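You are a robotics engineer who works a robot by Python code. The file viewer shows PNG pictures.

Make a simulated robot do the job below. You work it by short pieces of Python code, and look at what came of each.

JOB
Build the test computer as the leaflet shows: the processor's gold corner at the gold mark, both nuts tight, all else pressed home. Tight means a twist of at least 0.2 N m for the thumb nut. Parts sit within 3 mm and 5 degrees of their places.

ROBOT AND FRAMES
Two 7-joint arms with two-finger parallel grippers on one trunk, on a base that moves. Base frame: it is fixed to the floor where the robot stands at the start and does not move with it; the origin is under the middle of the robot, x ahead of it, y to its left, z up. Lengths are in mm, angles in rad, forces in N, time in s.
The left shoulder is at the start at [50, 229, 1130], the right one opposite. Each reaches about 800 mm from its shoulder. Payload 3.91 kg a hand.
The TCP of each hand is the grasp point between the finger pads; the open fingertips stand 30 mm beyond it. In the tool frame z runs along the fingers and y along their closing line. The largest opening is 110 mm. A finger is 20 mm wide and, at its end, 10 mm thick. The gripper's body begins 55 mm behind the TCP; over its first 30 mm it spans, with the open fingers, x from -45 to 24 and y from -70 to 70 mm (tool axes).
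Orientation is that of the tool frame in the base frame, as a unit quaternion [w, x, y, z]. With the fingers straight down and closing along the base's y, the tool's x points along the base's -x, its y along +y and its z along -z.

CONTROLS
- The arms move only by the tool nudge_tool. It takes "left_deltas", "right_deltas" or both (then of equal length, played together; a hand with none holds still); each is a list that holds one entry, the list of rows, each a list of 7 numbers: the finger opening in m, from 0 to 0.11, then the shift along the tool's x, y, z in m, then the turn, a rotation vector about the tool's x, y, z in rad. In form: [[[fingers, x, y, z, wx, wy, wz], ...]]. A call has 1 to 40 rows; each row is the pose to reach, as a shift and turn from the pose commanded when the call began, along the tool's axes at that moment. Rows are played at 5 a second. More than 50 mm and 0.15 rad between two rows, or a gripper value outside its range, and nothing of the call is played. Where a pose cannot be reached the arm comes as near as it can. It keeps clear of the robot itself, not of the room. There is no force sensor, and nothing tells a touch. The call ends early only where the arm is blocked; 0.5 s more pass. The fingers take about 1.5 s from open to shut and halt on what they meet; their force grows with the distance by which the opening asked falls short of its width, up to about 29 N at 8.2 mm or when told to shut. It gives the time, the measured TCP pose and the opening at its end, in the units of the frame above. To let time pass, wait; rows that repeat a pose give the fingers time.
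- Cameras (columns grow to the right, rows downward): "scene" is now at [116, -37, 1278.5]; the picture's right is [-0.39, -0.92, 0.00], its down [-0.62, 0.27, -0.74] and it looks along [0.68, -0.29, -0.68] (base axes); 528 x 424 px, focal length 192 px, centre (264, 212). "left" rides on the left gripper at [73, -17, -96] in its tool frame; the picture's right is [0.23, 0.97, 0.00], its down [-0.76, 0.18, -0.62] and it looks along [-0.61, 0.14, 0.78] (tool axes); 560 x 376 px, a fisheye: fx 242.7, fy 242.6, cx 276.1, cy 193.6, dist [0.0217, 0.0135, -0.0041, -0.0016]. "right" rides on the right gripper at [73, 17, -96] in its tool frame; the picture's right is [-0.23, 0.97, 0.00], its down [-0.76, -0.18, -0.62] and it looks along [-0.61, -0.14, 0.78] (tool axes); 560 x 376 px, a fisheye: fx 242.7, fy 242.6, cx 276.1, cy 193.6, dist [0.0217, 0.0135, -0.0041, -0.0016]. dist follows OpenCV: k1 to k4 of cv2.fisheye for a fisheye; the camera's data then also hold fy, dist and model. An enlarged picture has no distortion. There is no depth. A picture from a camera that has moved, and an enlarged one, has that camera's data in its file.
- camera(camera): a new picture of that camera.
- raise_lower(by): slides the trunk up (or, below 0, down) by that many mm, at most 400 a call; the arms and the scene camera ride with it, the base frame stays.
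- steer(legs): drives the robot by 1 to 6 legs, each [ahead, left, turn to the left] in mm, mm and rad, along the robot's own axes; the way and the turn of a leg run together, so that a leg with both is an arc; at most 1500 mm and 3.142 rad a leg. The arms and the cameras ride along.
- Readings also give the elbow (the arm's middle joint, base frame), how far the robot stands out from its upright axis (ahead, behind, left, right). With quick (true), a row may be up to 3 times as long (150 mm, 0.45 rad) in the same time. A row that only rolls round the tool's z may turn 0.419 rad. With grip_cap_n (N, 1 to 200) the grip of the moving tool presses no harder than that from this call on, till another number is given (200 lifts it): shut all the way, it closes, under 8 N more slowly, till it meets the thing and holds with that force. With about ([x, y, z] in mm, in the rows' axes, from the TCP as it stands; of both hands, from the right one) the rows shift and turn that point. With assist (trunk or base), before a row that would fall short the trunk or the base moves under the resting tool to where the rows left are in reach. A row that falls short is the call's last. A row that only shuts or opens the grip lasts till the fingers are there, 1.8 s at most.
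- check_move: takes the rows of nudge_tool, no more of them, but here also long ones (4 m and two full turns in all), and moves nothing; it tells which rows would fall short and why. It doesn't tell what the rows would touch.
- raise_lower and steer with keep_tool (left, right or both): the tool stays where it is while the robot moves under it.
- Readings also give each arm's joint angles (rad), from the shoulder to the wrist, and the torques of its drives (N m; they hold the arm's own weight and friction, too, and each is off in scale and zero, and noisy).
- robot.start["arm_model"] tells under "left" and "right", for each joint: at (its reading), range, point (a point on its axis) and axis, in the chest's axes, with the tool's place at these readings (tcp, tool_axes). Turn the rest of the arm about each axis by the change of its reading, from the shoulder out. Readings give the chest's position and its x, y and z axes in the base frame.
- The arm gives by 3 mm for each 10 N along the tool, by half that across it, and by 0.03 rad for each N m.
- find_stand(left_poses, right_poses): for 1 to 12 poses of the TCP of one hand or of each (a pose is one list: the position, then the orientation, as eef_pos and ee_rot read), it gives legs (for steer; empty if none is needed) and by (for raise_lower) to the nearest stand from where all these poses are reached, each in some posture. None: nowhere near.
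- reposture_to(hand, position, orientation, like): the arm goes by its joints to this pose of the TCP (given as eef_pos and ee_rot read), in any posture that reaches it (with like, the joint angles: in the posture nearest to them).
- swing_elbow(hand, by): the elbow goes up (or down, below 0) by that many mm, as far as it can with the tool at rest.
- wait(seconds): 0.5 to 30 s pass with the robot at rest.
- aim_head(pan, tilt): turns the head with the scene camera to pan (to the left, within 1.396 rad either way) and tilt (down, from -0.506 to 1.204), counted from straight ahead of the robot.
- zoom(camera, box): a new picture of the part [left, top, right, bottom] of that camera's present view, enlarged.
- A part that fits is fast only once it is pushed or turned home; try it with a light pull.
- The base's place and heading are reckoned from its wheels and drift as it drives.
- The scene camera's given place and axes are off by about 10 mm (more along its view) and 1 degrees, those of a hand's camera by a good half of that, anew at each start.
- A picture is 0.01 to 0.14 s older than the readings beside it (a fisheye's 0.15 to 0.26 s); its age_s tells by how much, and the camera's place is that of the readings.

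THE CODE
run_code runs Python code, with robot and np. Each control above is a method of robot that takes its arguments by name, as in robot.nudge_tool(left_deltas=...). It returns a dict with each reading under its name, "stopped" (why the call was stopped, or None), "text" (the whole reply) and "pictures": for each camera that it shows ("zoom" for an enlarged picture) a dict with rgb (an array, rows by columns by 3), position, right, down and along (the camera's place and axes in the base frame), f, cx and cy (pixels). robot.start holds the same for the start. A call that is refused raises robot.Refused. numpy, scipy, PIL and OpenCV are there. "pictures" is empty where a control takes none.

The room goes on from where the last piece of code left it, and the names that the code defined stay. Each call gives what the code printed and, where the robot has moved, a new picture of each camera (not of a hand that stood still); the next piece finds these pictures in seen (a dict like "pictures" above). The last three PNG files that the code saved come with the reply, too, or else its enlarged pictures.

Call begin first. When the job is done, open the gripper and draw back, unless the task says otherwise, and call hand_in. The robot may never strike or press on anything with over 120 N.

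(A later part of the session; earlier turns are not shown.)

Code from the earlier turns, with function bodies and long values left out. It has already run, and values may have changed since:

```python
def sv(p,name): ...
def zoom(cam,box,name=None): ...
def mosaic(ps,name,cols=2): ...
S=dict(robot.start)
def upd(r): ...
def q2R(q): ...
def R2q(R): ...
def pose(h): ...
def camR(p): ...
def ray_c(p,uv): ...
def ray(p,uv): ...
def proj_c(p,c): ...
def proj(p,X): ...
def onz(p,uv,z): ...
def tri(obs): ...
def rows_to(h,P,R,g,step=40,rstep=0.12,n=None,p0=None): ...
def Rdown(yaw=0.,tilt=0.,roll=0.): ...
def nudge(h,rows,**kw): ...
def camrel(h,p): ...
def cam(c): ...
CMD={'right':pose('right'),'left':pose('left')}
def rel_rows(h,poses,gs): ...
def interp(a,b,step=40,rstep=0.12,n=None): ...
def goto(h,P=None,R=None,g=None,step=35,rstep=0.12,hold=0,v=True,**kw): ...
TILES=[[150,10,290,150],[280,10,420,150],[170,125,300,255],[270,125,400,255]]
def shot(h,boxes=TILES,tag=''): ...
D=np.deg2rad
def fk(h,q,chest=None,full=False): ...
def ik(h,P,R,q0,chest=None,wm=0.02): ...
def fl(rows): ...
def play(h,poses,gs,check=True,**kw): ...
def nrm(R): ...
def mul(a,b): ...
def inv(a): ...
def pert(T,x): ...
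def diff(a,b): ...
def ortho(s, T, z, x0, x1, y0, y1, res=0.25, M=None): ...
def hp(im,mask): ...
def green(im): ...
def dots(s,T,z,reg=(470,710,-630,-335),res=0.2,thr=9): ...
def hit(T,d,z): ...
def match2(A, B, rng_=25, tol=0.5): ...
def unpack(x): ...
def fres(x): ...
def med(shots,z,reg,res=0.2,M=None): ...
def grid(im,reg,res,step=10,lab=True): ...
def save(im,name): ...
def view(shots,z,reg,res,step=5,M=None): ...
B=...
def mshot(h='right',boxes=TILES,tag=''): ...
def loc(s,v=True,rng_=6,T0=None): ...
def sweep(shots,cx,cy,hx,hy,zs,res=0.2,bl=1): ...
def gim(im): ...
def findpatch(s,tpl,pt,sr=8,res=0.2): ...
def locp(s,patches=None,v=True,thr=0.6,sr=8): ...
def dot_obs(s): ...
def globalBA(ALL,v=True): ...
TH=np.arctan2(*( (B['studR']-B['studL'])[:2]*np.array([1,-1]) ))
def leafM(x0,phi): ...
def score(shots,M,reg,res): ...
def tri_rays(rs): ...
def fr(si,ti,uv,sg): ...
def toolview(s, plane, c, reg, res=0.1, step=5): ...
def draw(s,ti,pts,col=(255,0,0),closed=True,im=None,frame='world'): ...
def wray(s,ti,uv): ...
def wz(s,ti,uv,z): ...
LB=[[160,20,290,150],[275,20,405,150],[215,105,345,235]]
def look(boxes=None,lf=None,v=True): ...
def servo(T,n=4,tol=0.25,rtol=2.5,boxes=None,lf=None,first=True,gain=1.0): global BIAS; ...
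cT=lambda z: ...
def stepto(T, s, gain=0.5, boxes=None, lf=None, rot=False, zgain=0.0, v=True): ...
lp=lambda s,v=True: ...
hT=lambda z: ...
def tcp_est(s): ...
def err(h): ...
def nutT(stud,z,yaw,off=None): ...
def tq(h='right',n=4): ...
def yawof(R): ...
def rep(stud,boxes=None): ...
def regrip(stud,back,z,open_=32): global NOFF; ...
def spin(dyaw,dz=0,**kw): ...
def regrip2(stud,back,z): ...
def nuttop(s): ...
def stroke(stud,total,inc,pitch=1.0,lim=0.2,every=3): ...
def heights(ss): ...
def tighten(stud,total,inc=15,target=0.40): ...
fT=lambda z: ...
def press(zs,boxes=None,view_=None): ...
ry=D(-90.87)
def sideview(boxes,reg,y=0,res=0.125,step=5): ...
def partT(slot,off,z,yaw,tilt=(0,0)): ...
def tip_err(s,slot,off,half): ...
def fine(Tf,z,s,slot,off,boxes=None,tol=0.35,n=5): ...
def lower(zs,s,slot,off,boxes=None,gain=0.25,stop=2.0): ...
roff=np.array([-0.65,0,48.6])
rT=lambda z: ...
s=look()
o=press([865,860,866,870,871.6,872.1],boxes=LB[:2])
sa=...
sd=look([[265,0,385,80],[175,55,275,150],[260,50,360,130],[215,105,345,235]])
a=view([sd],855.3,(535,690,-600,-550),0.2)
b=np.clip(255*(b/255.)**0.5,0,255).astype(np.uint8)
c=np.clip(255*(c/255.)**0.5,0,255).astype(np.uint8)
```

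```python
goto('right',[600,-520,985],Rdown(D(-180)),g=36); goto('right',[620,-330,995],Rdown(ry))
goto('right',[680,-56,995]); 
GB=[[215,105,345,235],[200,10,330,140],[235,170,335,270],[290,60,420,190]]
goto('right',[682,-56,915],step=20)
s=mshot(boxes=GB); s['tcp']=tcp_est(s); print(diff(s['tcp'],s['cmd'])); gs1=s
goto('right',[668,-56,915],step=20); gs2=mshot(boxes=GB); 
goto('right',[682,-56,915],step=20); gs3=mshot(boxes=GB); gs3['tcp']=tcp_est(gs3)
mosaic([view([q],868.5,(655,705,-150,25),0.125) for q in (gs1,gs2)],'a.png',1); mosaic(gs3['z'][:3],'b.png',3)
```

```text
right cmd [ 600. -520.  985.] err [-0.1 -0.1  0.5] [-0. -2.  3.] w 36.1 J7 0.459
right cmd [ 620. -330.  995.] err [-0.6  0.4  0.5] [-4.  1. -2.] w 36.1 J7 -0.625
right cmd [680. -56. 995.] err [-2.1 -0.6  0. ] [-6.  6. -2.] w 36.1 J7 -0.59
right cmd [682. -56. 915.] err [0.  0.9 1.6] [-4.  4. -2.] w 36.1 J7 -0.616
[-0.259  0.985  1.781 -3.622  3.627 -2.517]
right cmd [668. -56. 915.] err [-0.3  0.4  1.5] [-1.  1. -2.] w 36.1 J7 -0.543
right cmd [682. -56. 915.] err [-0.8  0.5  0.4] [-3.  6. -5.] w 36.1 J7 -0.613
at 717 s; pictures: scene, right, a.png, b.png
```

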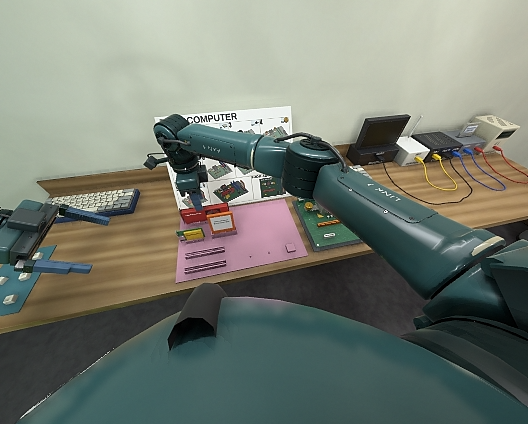

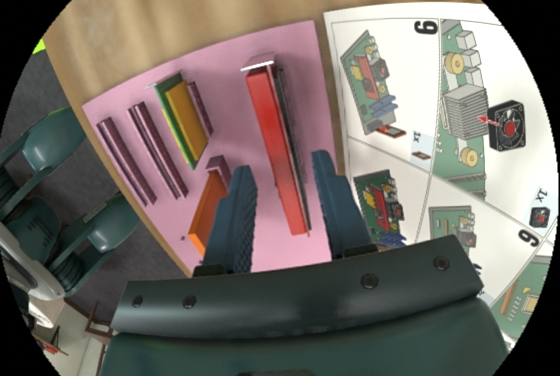

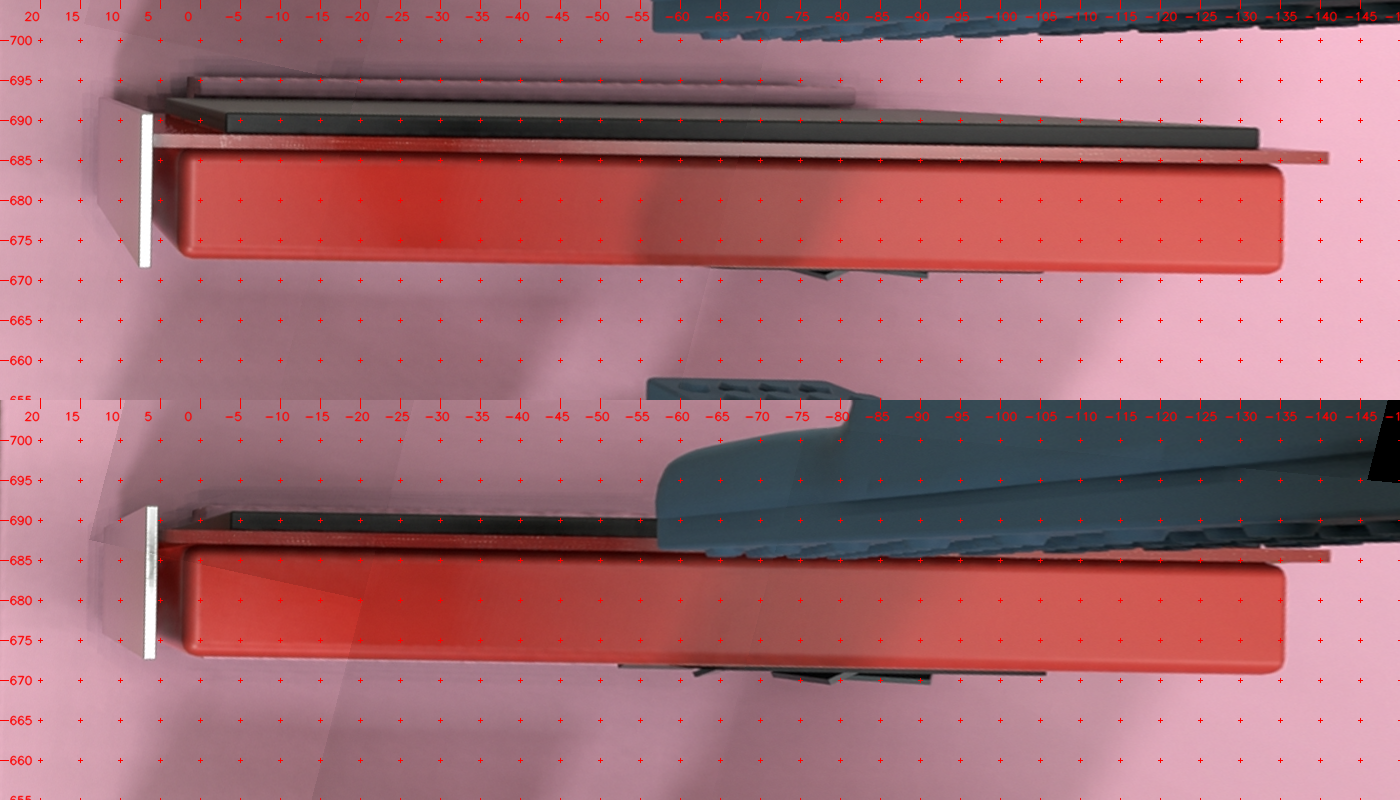

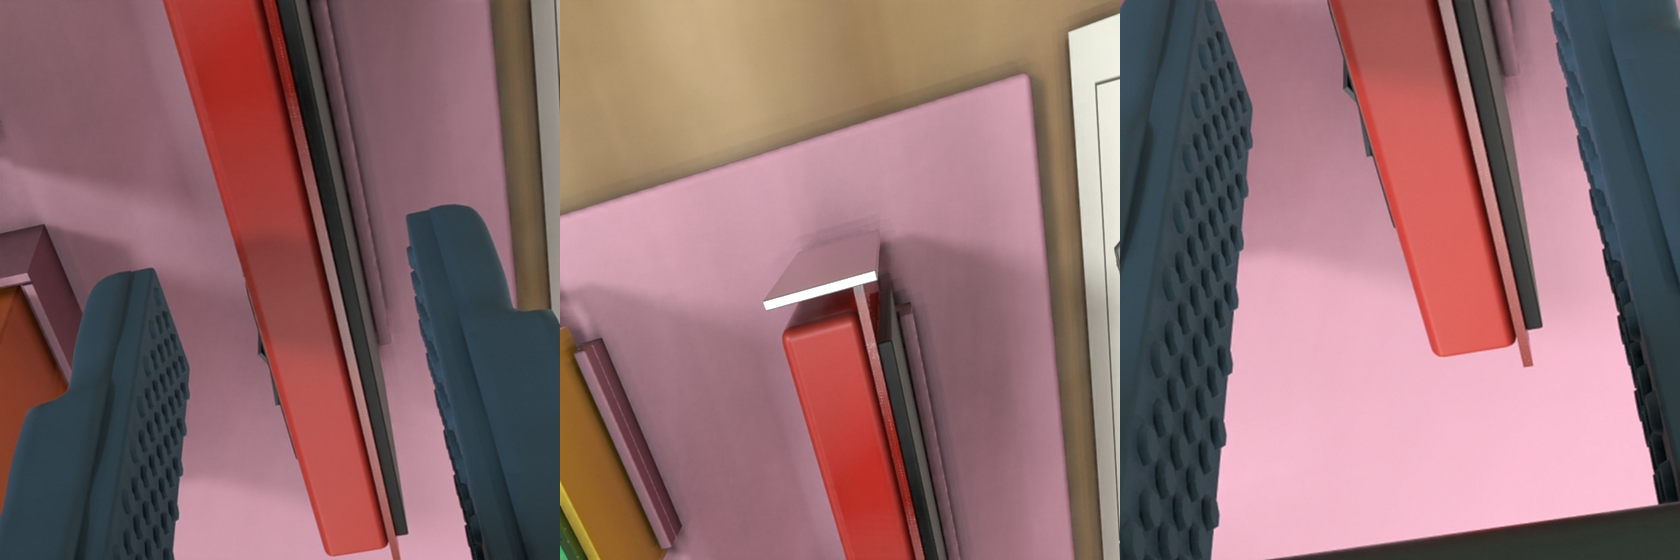

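```python
goto('right',[681.6,-53,895],Rdown(ry+0.002),g=34,step=10)
goto('right',[681.6,-53,875.5],step=8)
s=mshot(boxes=GB[:3]); s['tcp']=tcp_est(s); zg=s['tcp'][0][2]-868.5; print(zg)
a=toolview(s,'z',zg,(-70,90,-20,20),0.125)
goto('right',g=0,hold=3); s=mshot(boxes=GB[:3]); print(s['w']); b=toolview(s,'z',zg,(-70,90,-20,20),0.125)
goto('right',CMD['right'][0]+[0,0,30],step=6); s=mshot(boxes=GB[:3]); print(s['w'],S['right_joint torques']); c=toolview(s,'z',zg,(-70,90,-20,20),0.125); gh=s
mosaic([a,b,c],'a.png',3)
goto('right',[675,-53,1020],step=25)
goto('right',[560,-20,1020],Rdown(D(-0.98)))
sl,im=sideview([[180,150,260,230],[245,150,325,230]],(-80,10,-90,90),y=5.5); save(im,'b.png')
```

```text
right cmd [681.6 -53.  895. ] err [1.6 0.1 0.8] [-3.  3. -1.] w 34.2 J7 -0.634
right cmd [681.6 -53.  875.5] err [-0.9 -0.6 -0.6] [ 0.  3. -1.] w 34.2 J7 -0.644
7.314208065998514
right cmd [681.6 -53.  875.5] err [-1.  -0.4 -0.3] [-1.  1. -1.] w 17.8 J7 -0.642
17.8
right cmd [681.6 -53.  905.5] err [0.9 0.3 0.4] [ 0. -0. -1.] w 17.8 J7 -0.627
17.8 [23.35, -1.85, 3.39, 0.97, -0.07, -0.03, 0.0]
right cmd [ 675.  -53. 1020.] err [-1.8 -1.   1.6] [-1.  1. -1.] w 17.8 J7 -0.578
right cmd [ 560.  -20. 1020.] err [ 0.7 -1.   1.1] [ 2. -0.  5.] w 17.8 J7 -1.707
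at 728 s; pictures: scene, right, a.png, b.png
```

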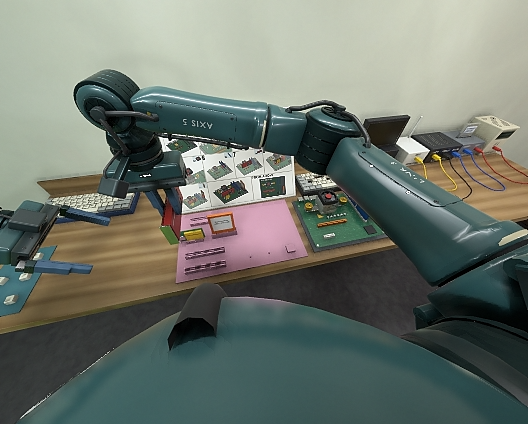

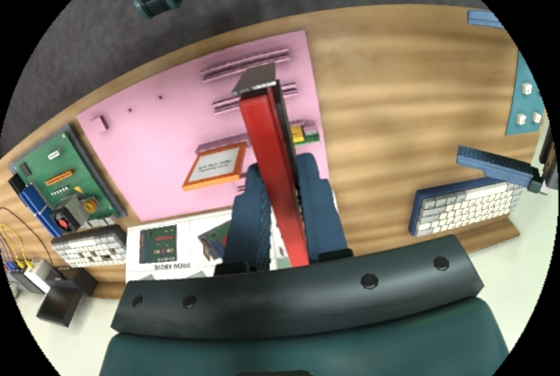

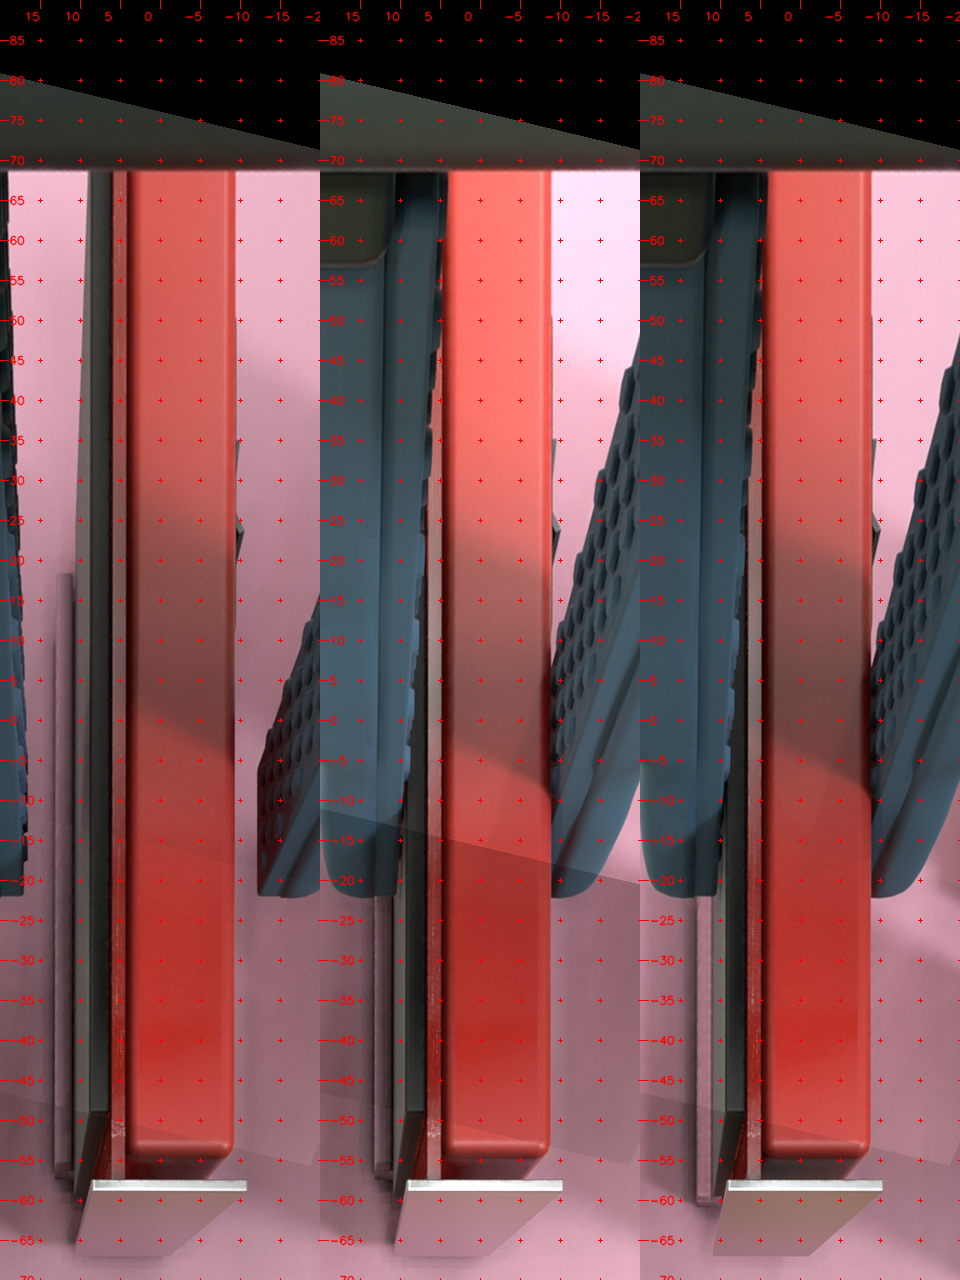

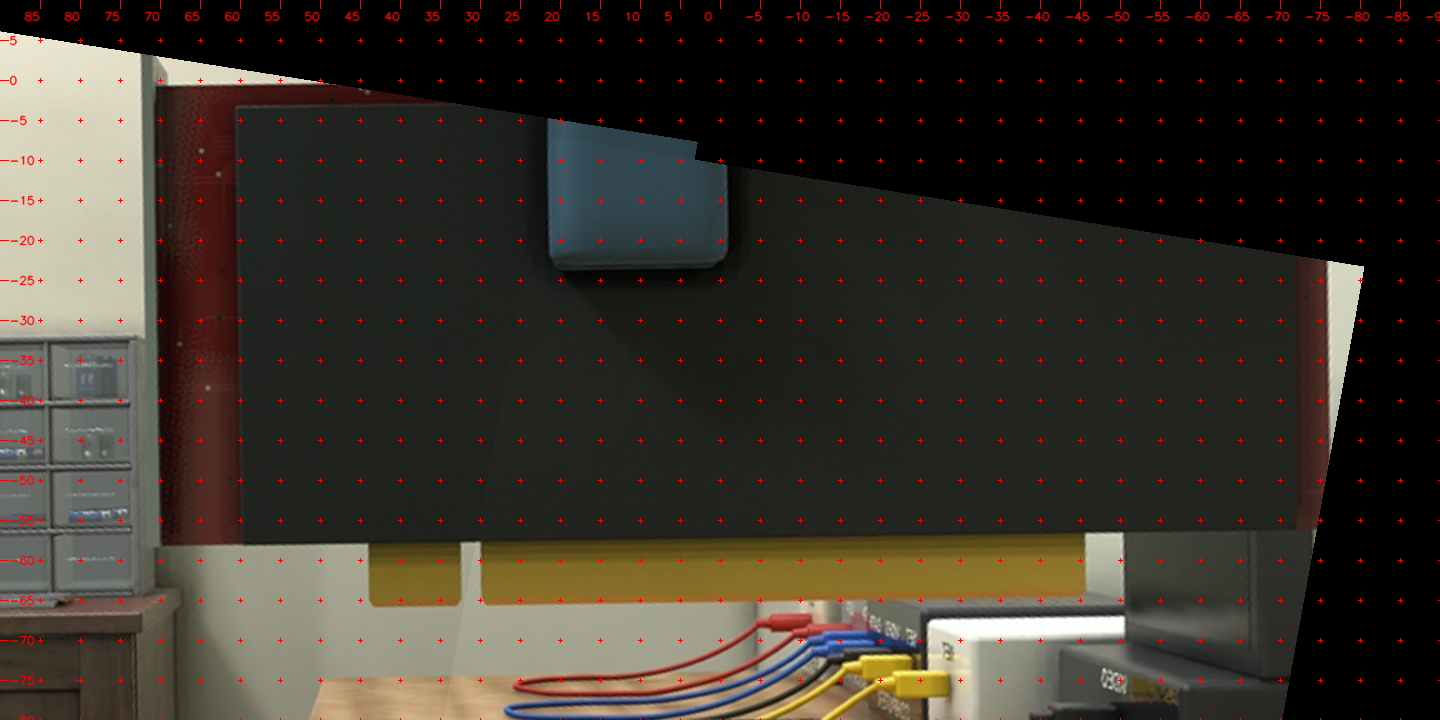

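```python
goff=np.array([-11.6,5.8,70.7]); gT=lambda z: partT(B['pcie'],goff,z,TH-D(90))
goto('right',[560,-200,1020],gT(0)[1]); goto('right',*gT(1000)); goto('right',*gT(925),step=18)
GL=[[130,60,260,190],[290,50,420,180],[130,160,250,280]]
s=look(GL); print(tip_err(s,B['pcie'],goff,1))
s=stepto(gT(910),s,rot=True,boxes=GL); print(tip_err(s,B['pcie'],goff,1))
s=stepto(gT(905),s,boxes=GL); print(tip_err(s,B['pcie'],goff,1))
q=mshot(boxes=GB[:2])
mosaic(s['z'][:2]+[toolview(q,'z',zg,(-70,0,-20,20),0.125),zoom('scene',[305,195,355,235])],'a.png',2)
```

```text
right cmd [ 560. -200. 1020.] err [ 1.9 -1.2  0.4] [-1.  4. -0.] w 17.8 J7 -0.211
right cmd [ 557.305 -438.862 1000.   ] err [-2.6 -0.3 -0.5] [-3.  0. -0.] w 17.8 J7 -0.775
right cmd [ 557.305 -438.862  925.   ] err [ 0.3 -0.1  1.2] [-3.  0. -0.] w 17.8 J7 -0.787
loc 69 / 70 rms 0.027 tcp [ 557.7  -438.64  925.25] vs cmd [ 0.39  0.23  0.25 -1.73  0.33 -0.48]
[ 0.36  0.1  24.07]
e [ 0.66 -0.04  0.08 -1.56  0.32 -0.59] z 910.08 cmdz 910.00 tq [15.46, 2.32, 5.18, 0.7] w 17.8
[ 0.63 -0.15  8.9 ]
e [ 0.33 -1.15  0.49 -1.89  0.84 -1.03] z 905.49 cmdz 905.00 tq [15.56, 1.64, 4.95, 1.09] w 17.8
[ 0.26 -1.29  4.31]
at 738 s; pictures: scene, right, a.png
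```

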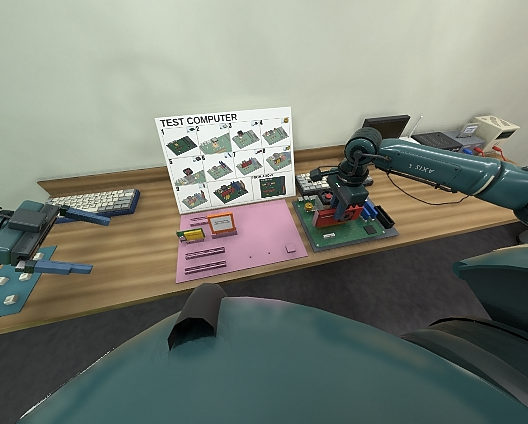

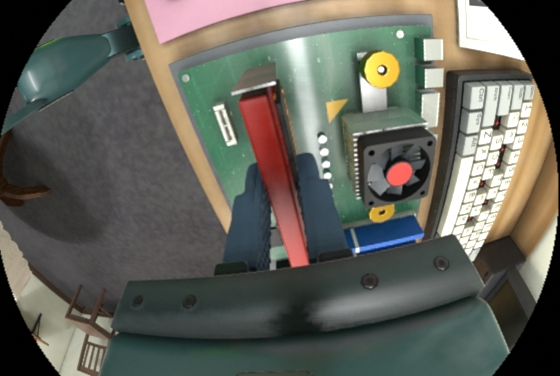

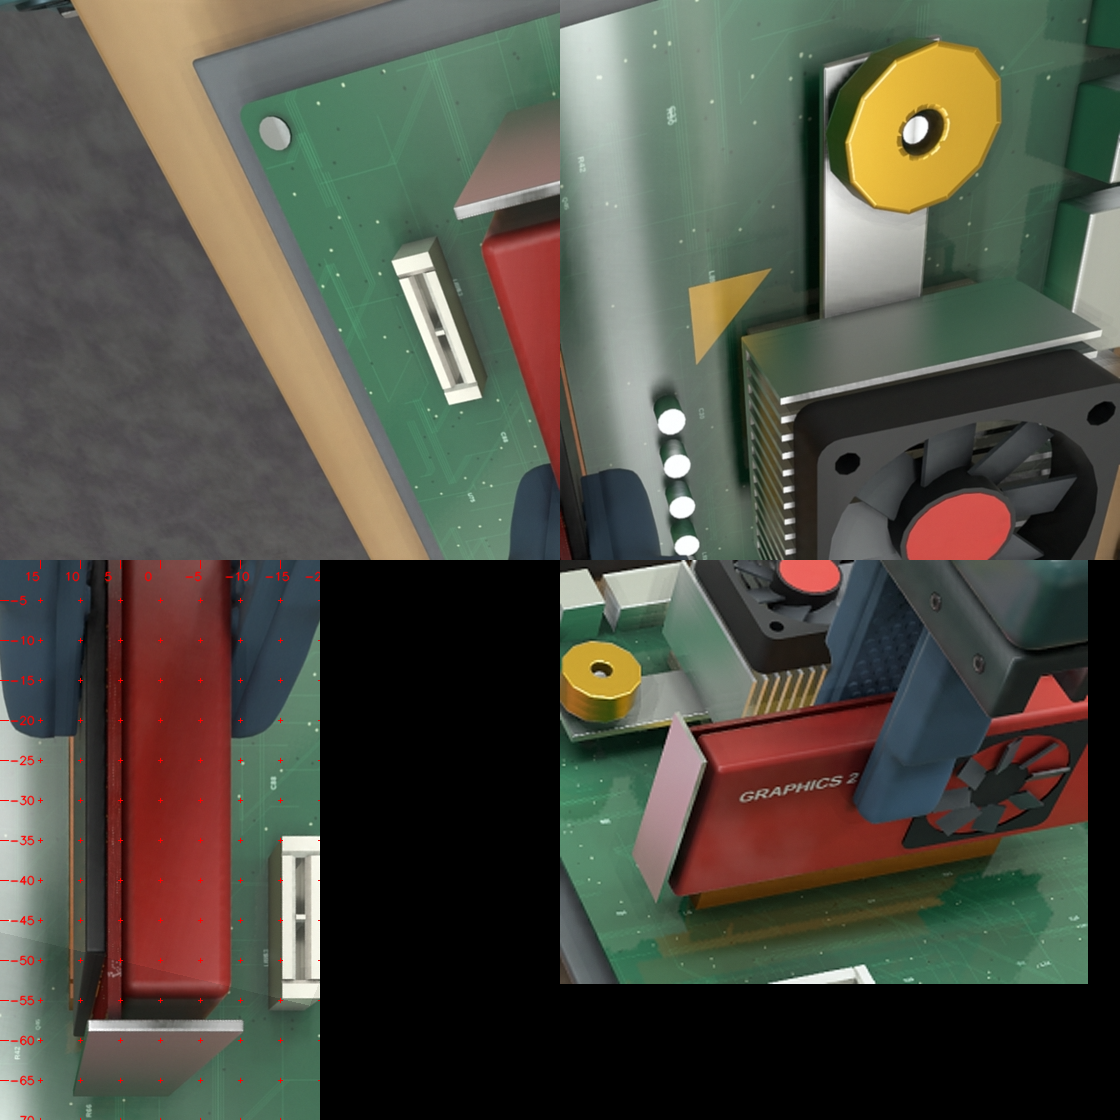

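```python
s=fine(gT,902.8,s,B['pcie'],goff,GL,tol=0.5,n=5)
s=lower([900.8,899.2,897.6,896,894.5,893,891.5],s,B['pcie'],goff,GL)
q=mshot(boxes=GB[:2])
mosaic([toolview(q,'z',zg,(-70,0,-20,20),0.125),zoom('scene',[305,195,355,235])],'a.png',2)
```

```text
fine [ 0.63 -0.1   1.83] [-1.6  0.9 -0.7]
 fine [-0.19  0.09  1.38] [-1.6 -0.5 -0.5]
cmd 900.8 z 901.13 gap 0.3 tip [ 0.06  0.36 -0.01] rot [-3.  -5.3 -0.5] tq [12.6, 1.81, 3.82, 1.22] w 17.8
cmd 899.2 z 900.66 gap 1.5 tip [ 0.05  0.47 -0.47] rot [-3.5 -6.3 -0.6] tq [12.11, 1.9, 3.61, 1.2] w 17.8
cmd 897.6 z 900.04 gap 2.4 tip [ 0.08  0.3  -1.15] rot [ 3.7 -8.8  0.2] tq [11.12, 1.93, 3.51, 1.13] w 17.8
at 744 s; pictures: scene, right, a.png
```

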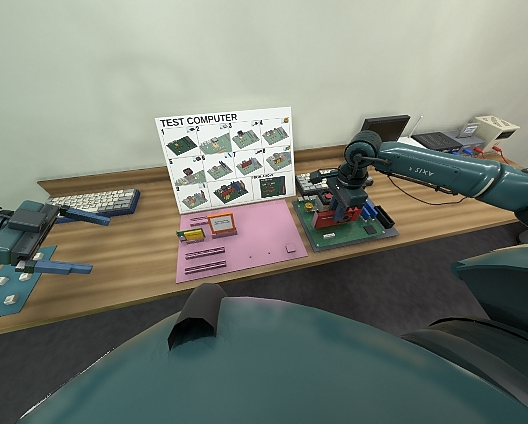

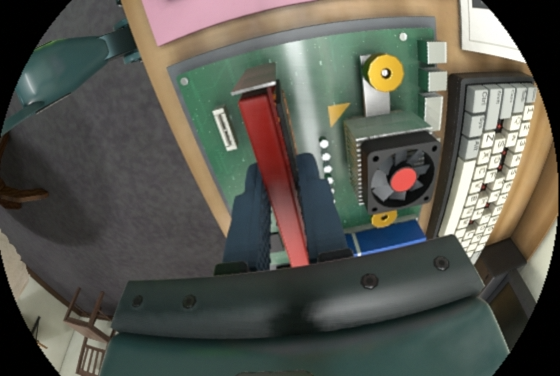

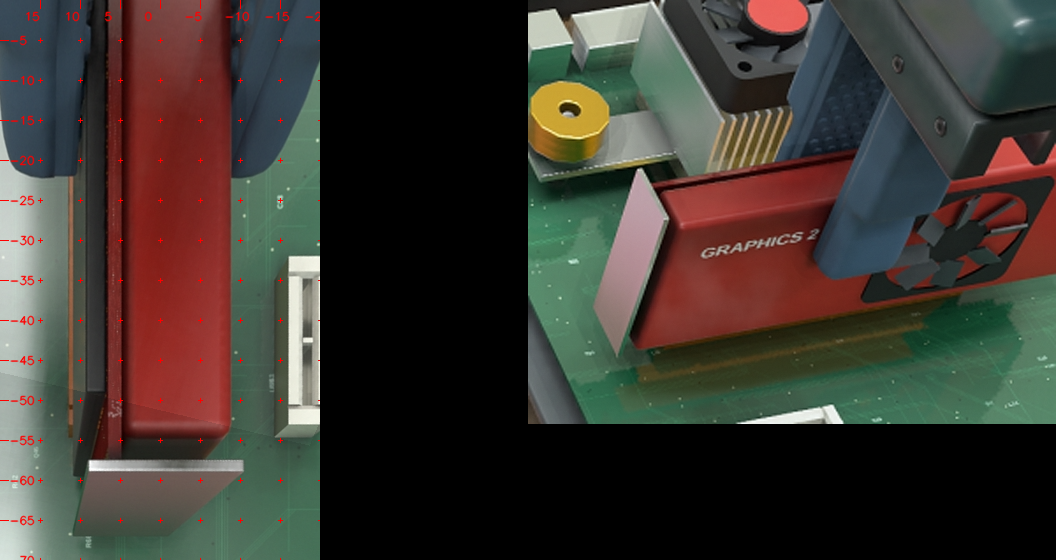

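```python
print(CMD['right'][0],gT(900)[0],s['tcp'][0])
def rel(d,boxes,slot,off):
    goto('right',CMD['right'][0]+np.array(d,float),step=3,v=False); s=look(boxes,v=False); z=CMD['right'][0][2]
    print('cmd',CMD['right'][0].round(2),'z %.2f gap %.1f'%(s['tcp'][0][2],s['tcp'][0][2]-z),'tip',tip_err(s,slot,off,1),'rot',diff(s['tcp'],CMD['right'])[3:].round(1),'tq',S['right_joint torques'],'w',s['w'])
    return s
s=rel([0.8,-0.6,1.6],GL,B['pcie'],goff)
s=rel([0,0,-1.6],GL,B['pcie'],goff)
```

```text
[ 556.399 -438.561  897.6  ] [ 557.305 -438.862  900.   ] [ 556.745 -438.893  900.043]
cmd [ 557.2  -439.16  899.2 ] z 900.04 gap 0.8 tip [ 0.08  0.29 -1.2 ] rot [ 5.1 -4.2  0.3] tq [11.49, 2.91, 3.38, 0.71, -0.05, 0.36, 0.01] w 17.8
cmd [ 557.2  -439.16  897.6 ] z 900.02 gap 2.4 tip [ 0.07  0.29 -1.22] rot [ 5.5 -4.1  0.3] tq [11.98, 2.63, 3.45, 0.59, -0.08, 0.42, 0.01] w 17.8
at 745 s; pictures: scene, 2300_zoom.png, 2301_zoom.png, 2302_zoom.png
```

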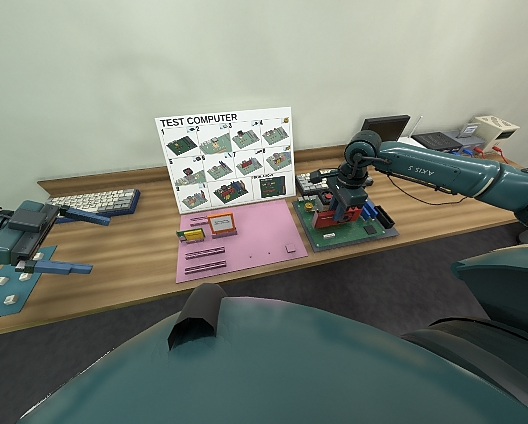

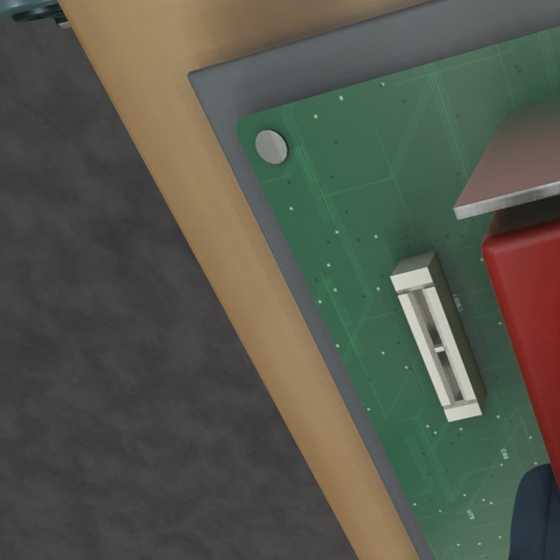

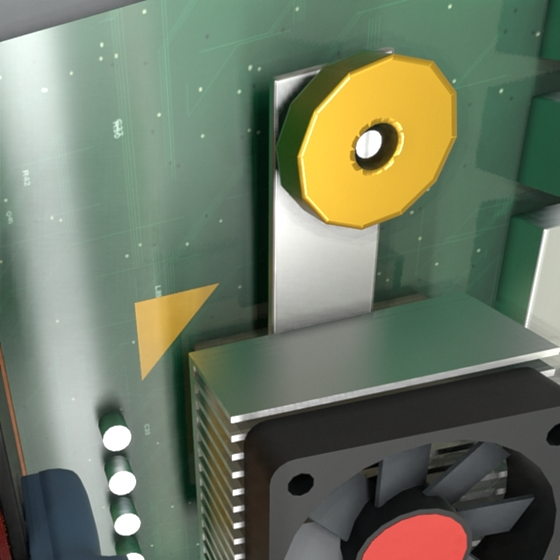

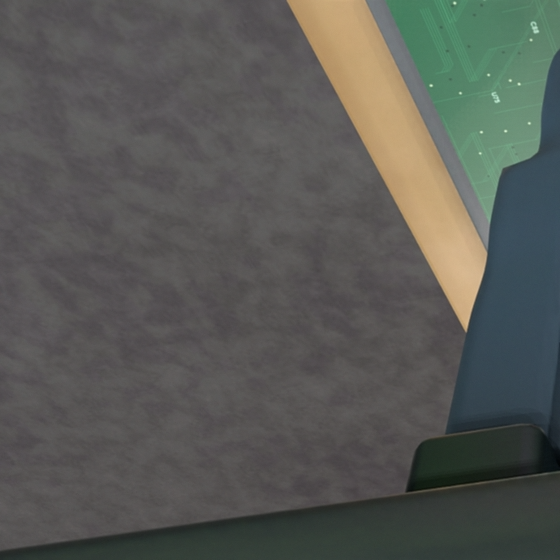

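```python
s=rel([0,0,5.2],GL,B['pcie'],goff)
slot=B['pcie']+[0,-0.3,0]
s=fine(gT,902.3,s,slot,goff,GL,tol=0.4,n=5)
s=lower([900.6,899,897.5,896,894.5,893,891.5],s,slot,goff,GL)
q=mshot(boxes=GB[:2])
mosaic([toolview(q,'z',zg,(-70,0,-20,20),0.125),zoom('scene',[305,195,355,235])],'a.png',2)
```

```text
cmd [ 557.2  -439.16  902.8 ] z 903.47 gap 0.7 tip [-0.41 -1.04  2.24] rot [ 1.7  0.8 -0.3] tq [14.93, 1.86, 5.19, 1.07, -0.04, -0.07, -0.01] w 17.8
 fine [1.01 0.15 1.79] [3.1 0.3 0.2]
 fine [0.96 0.02 1.76] [ 2.9  0.3 -0. ]
 fine [ 0.02 -0.78  1.32] [ 2.9 -1.2  0.4]
 fine [ 0.02 -0.78  1.33] [ 2.6 -1.3  0.4]
 fine [0.07 0.15 0.85] [2.5 1.1 0.3]
cmd 900.6 z 901.28 gap 0.7 tip [0.08 0.3  0.04] rot [2.6 0.3 0.1] tq [13.69, 2.31, 4.77, 0.46] w 17.8
cmd 899.0 z 900.32 gap 1.3 tip [ 0.05  0.39 -0.86] rot [ 1.  -5.7 -0. ] tq [11.95, 1.86, 3.63, 1.11] w 17.8
cmd 897.5 z 900.01 gap 2.5 tip [ 0.06  0.41 -1.2 ] rot [ 1.7 -3.  -0. ] tq [12.14, 1.55, 3.67, 0.68] w 17.8
at 755 s; pictures: scene, a.png
```

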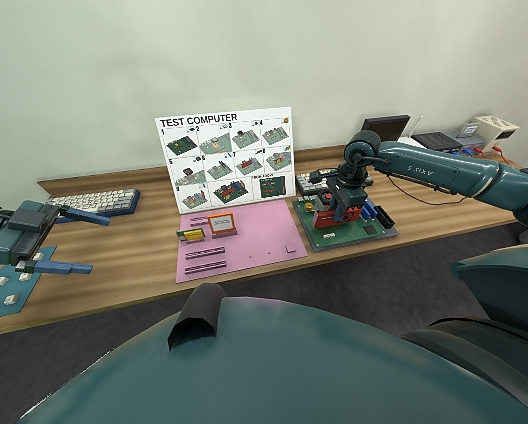

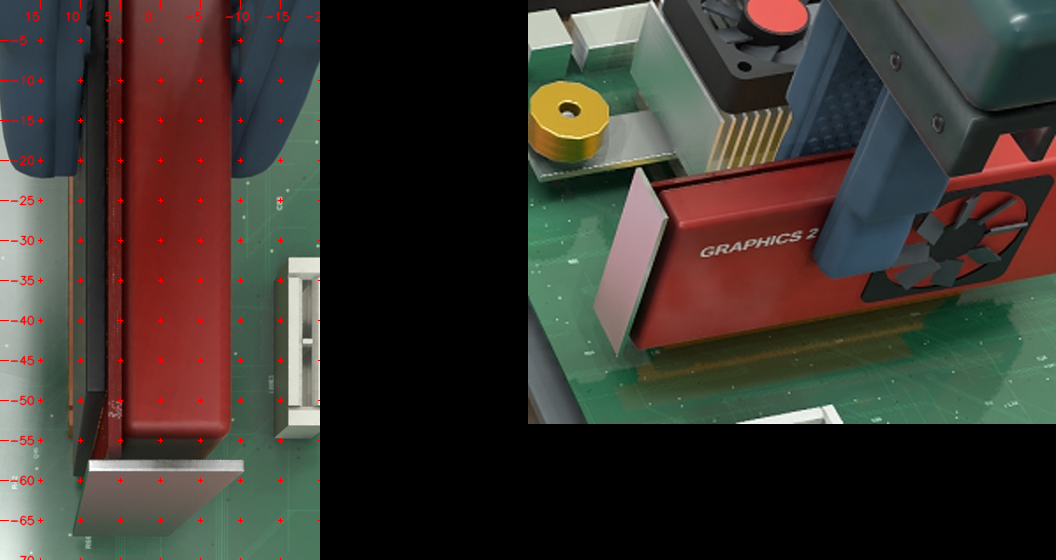

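```python
for k in range(4):
    s=rel([0,0,-1.5],GL,B['pcie'],goff)
q=mshot(boxes=GB[:2])
mosaic([toolview(q,'z',zg,(-70,0,-20,20),0.125),zoom('scene',[305,195,355,235])],'a.png',2)
```

```text
cmd [ 556.43 -438.41  896.  ] z 899.87 gap 3.9 tip [ 0.05  0.12 -1.31] rot [ 1.1 -6.9 -0.1] tq [10.52, 2.0, 3.27, 0.97, 0.16, -0.01, 0.01] w 17.8
cmd [ 556.43 -438.41  894.5 ] z 898.60 gap 4.1 tip [ 0.06 -0.12 -2.63] rot [ 4.6 -4.7 -0. ] tq [10.51, 1.74, 2.86, 0.44, -0.11, -0.01, 0.03] w 17.8
cmd [ 556.43 -438.41  893.  ] z 898.13 gap 5.1 tip [ 0.07 -0.09 -3.08] rot [ 2.2 -3.5 -0. ] tq [9.81, 1.31, 2.51, 0.38, -0.12, -0.26, 0.05] w 17.8
cmd [ 556.43 -438.41  891.5 ] z 897.66 gap 6.2 tip [ 0.08 -0.08 -3.55] rot [ 1.7 -3.3 -0.1] tq [9.0, 0.98, 2.42, 0.19, -0.15, -0.38, 0.01] w 17.8
at 759 s; pictures: scene, a.png
```

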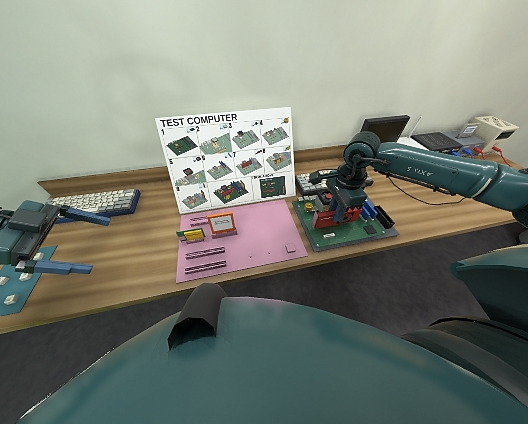

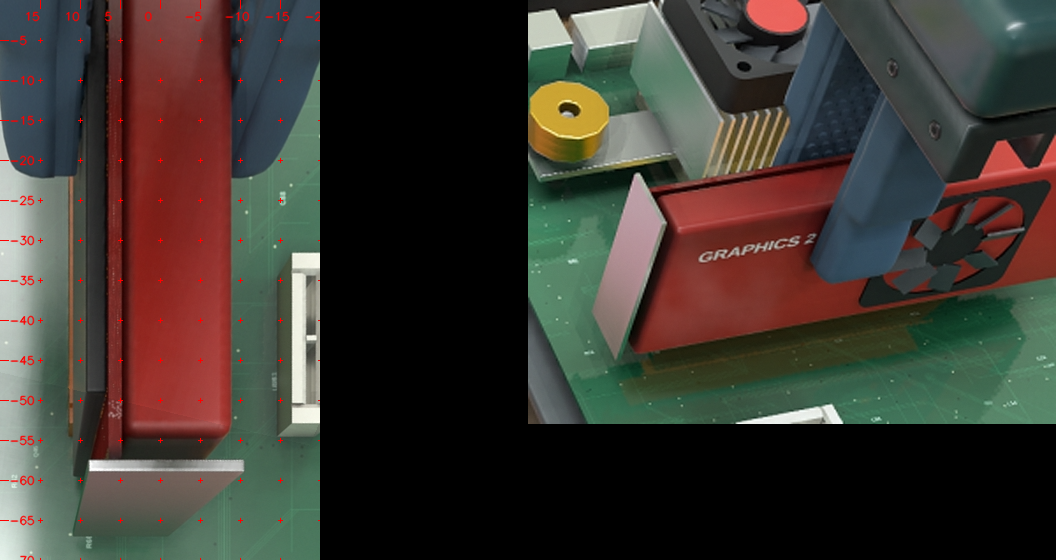

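```python
zp=s['tcp'][0][2]; still=0
for k in range(8):
    s=rel([0,0,-1.5],GL,B['pcie'],goff)
    still=still+1 if zp-s['tcp'][0][2]<0.08 else 0; zp=s['tcp'][0][2]
    if still>=2 or zp-CMD['right'][0][2]>14: break
q=mshot(boxes=GB[:2])
mosaic([toolview(q,'z',zg,(-70,0,-20,20),0.125),zoom('scene',[305,195,355,235])],'a.png',2)
```

```text
cmd [ 556.43 -438.41  890.  ] z 894.80 gap 4.8 tip [ 0.08 -0.08 -6.42] rot [ 1.9 -2.6 -0.1] tq [10.05, 0.95, 2.69, 0.83, -0.12, -0.27, 0.05] w 17.8
cmd [ 556.43 -438.41  888.5 ] z 894.47 gap 6.0 tip [ 0.09 -0.08 -6.72] rot [-0.3 -2.9 -0.1] tq [9.39, 0.99, 2.56, 0.36, -0.17, -0.31, 0.05] w 17.8
cmd [ 556.43 -438.41  887.  ] z 894.32 gap 7.3 tip [ 0.1  -0.08 -6.84] rot [-2.8 -3.3 -0. ] tq [8.55, 1.25, 2.22, 0.14, -0.13, -0.47, 0.03] w 17.8
cmd [ 556.43 -438.41  885.5 ] z 894.28 gap 8.8 tip [ 0.1  -0.08 -6.84] rot [-2.9 -8.3 -0.1] tq [6.08, 1.27, 1.13, 0.51, 0.09, -0.46, 0.02] w 17.8
cmd [ 556.43 -438.41  884.  ] z 894.30 gap 10.3 tip [ 0.11 -0.08 -6.84] rot [-2.7 -5.8 -0.2] tq [5.72, 0.73, 0.84, 0.03, -0.16, -0.57, 0.05] w 17.8
at 764 s; pictures: scene, right, a.png
```

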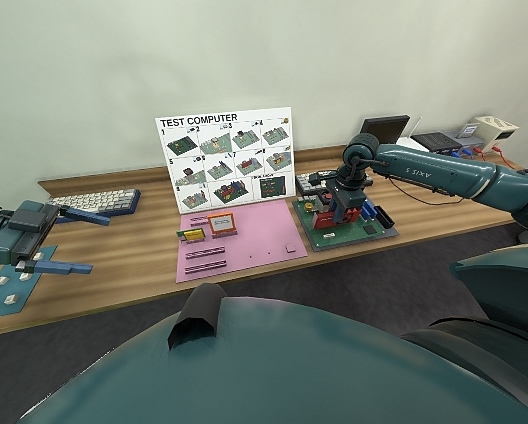

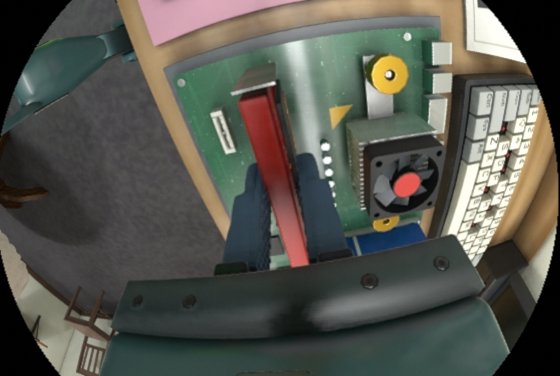

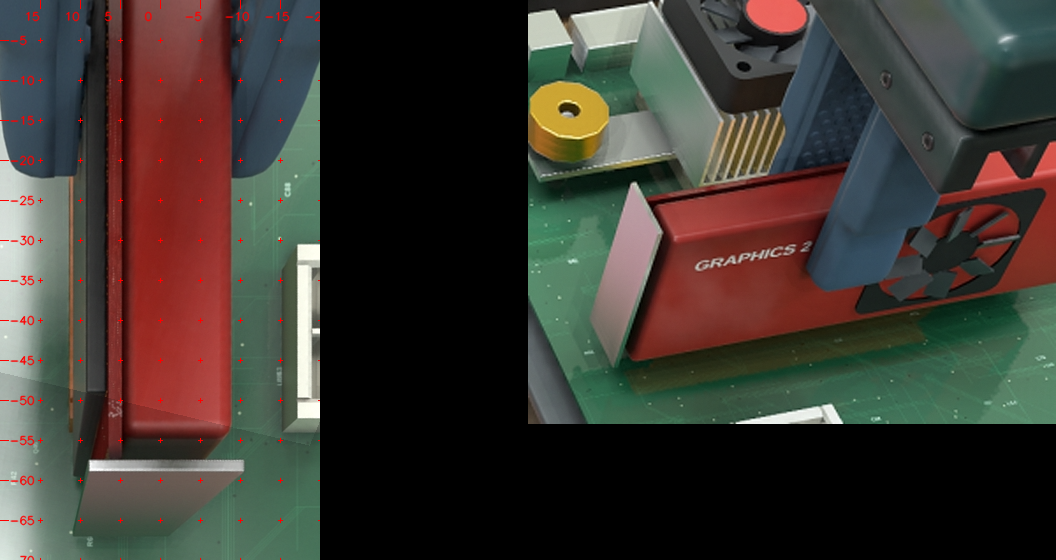

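```python
o=press([881,888,893,895,895.5],boxes=GL)
if o[-1]['tcp'][0][2]-o[0]['tcp'][0][2]<0.2:
    goto('right',np.r_[CMD['right'][0][:2]+[0.5,-0.4],893.8]); goto('right',g=30,hold=2)
    goto('right',CMD['right'][0]+[0,0,60],step=12)
    goto('right',[580,-300,990],Rdown(ry),g=26)
    goto('right',[611,-25,990]); goto('right',[611,-25,900],step=20)
    gs1=mshot(boxes=GB); gs1['tcp']=tcp_est(gs1); print(diff(gs1['tcp'],gs1['cmd']))
    mosaic([view([gs1],854.5,(590,635,-85,30),0.1)]+[np.hstack([z['rgb'] for z in gs1['z'][:2]])],'a.png',1)
```

```text
cmd 881.0 z 894.28 gap 13.3 xy [ 556.97 -438.82] rot [-2.6 -6.4 -0.2] tq [2.85, 0.58, -0.07, -0.11] w 17.8
cmd 888.0 z 894.30 gap 6.3 xy [ 557.09 -438.82] rot [-2.5 -4.2 -0.1] tq [9.2, 1.07, 2.52, 0.5] w 17.8
cmd 893.0 z 894.33 gap 1.3 xy [ 557.32 -438.83] rot [-2.4 -0.5 -0.1] tq [14.04, 2.02, 4.66, 0.51] w 17.8
cmd 895.0 z 894.33 gap -0.7 xy [ 557.39 -438.85] rot [-2.1  0.6 -0.1] tq [15.98, 1.95, 4.94, 0.84] w 17.8
cmd 895.5 z 894.33 gap -1.2 xy [ 557.18 -438.83] rot [-2.3 -2.3 -0.1] tq [16.29, 2.49, 5.69, 0.98] w 17.8
right cmd [ 556.929 -438.813  893.8  ] err [-1.5  0.   1.1] [-4.  0.  1.] w 17.8 J7 -0.794
right cmd [ 556.929 -438.813  893.8  ] err [-1.2  0.   1.1] [-4.  0.  1.] w 29.8 J7 -0.796
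right cmd [ 556.929 -438.813  953.8  ] err [ 0.8 -0.6  0.1] [-4.  0.  1.] w 29.8 J7 -0.789
right cmd [ 580. -300.  990.] err [-2.4  1.7 -0.7] [-7.  1. -2.] w 25.9 J7 -0.457
right cmd [611. -25. 990.] err [-0.3 -2.8  1.1] [-7.  1. -2.] w 25.9 J7 -0.316
right cmd [611. -25. 900.] err [ 0.2 -0.9  1. ] [-0.  0. -1.] w 25.9 J7 -0.332
[-0.177 -0.448  0.82  -0.59   0.396 -0.219]
at 777 s; pictures: scene, right, a.png
```

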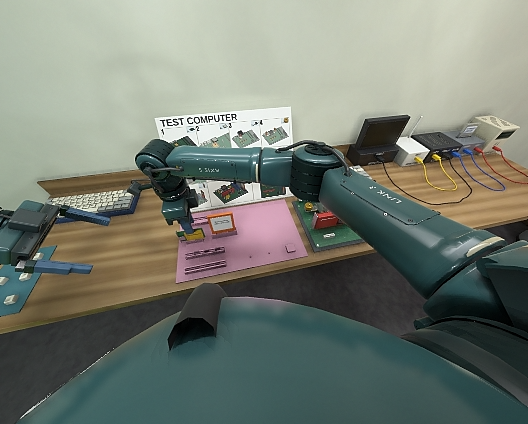

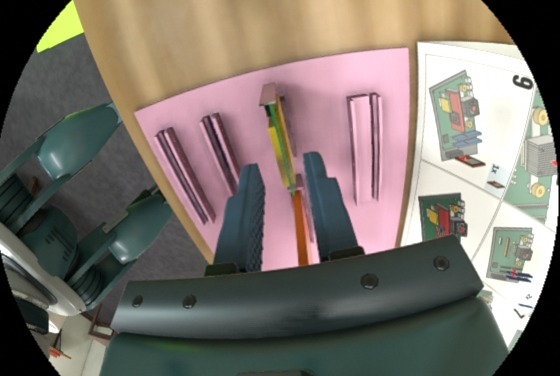

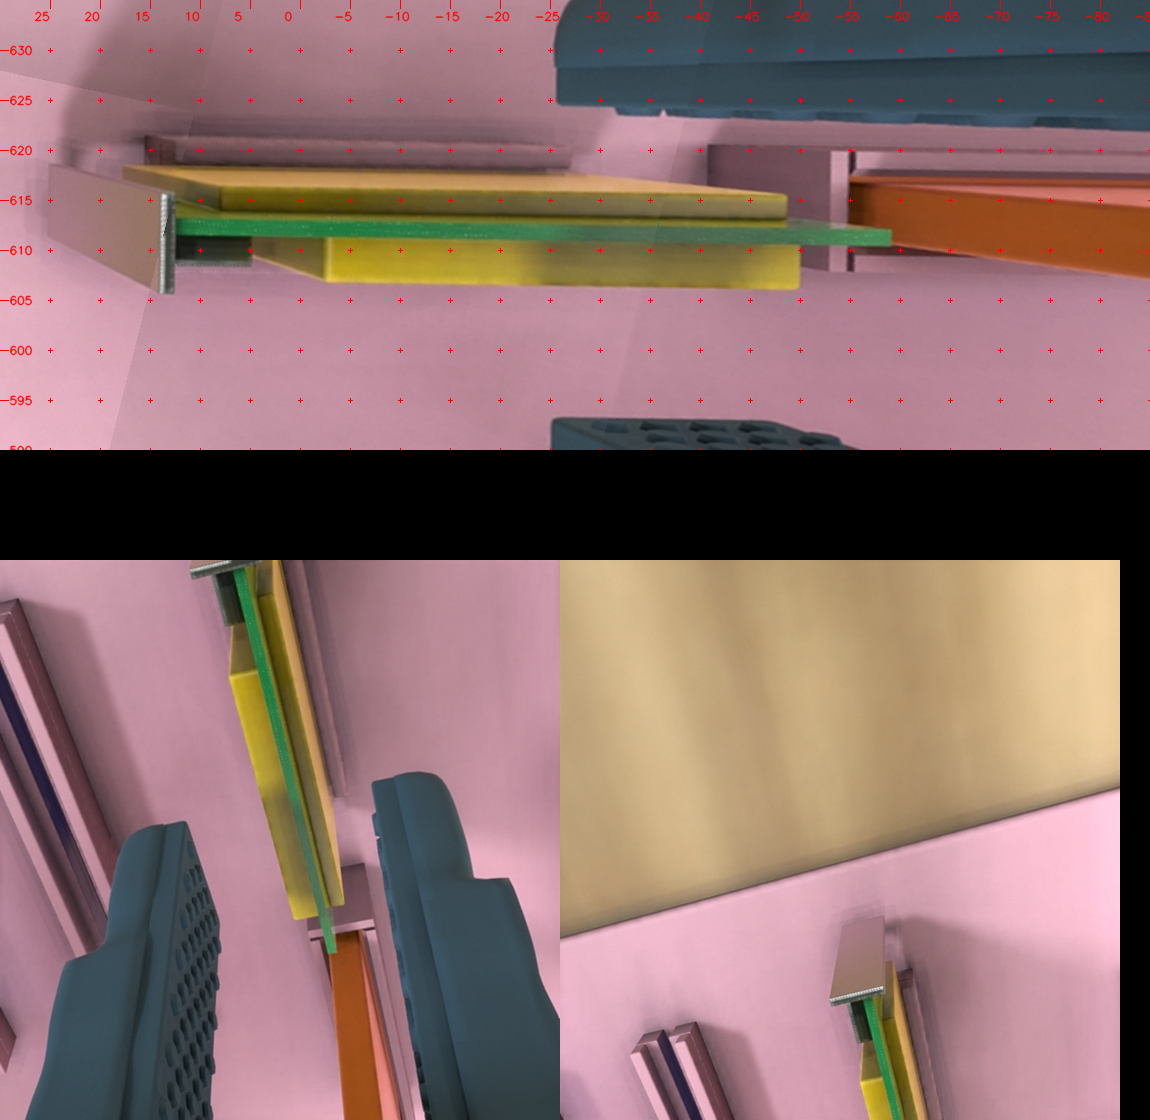

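```python
goto('right',[611.3,-24,882],g=24,step=10)
goto('right',[611.3,-24,865.5],step=8)
s=mshot(boxes=GB[:2]); s['tcp']=tcp_est(s); zg=s['tcp'][0][2]-858.5; print(zg)
a=toolview(s,'z',zg,(-50,45,-15,15),0.1)
goto('right',g=0,hold=3); s=mshot(boxes=GB[:2]); print(s['w']); b=toolview(s,'z',zg,(-50,45,-15,15),0.1)
goto('right',CMD['right'][0]+[0,0,30],step=6); s=mshot(boxes=GB[:2]); print(s['w'],S['right_joint torques']); c=toolview(s,'z',zg,(-50,45,-15,15),0.1); gh=s
mosaic([a,b,c],'a.png',3)
goto('right',[608,-22,1015],step=25)
goto('right',[545,20,1010],Rdown(D(-0.98)))
sl,im=sideview([[195,155,295,255]],(-70,10,-45,65),y=1,res=0.1); save(im,'b.png'); print(sl['T'][0])
```

```text
right cmd [611.3 -24.  882. ] err [0.5 0.  0.8] [-0.  0. -1.] w 24.0 J7 -0.34
right cmd [611.3 -24.  865.5] err [-0.9 -1.3 -0.1] [-0.  0. -1.] w 24.0 J7 -0.351
7.27382555213137
right cmd [611.3 -24.  865.5] err [-0.9 -1.1  0.2] [-0.  0. -1.] w 8.4 J7 -0.349
8.4
right cmd [611.3 -24.  895.5] err [ 0.4 -0.4  0.6] [-3.  0. -1.] w 8.4 J7 -0.332
8.4 [21.21, -1.38, 4.41, 1.16, -0.04, -0.1, 0.05]
right cmd [ 608.  -22. 1015.] err [-0.6  1.6  0.2] [-3.  0. -1.] w 8.4 J7 -0.309
right cmd [ 545.   20. 1010.] err [ 0.4 -0.8  0.7] [ 0. -0. -1.] w 8.4 J7 -1.674
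[ 21.277 260.719  35.649]
at 789 s; pictures: scene, right, a.png, b.png
```

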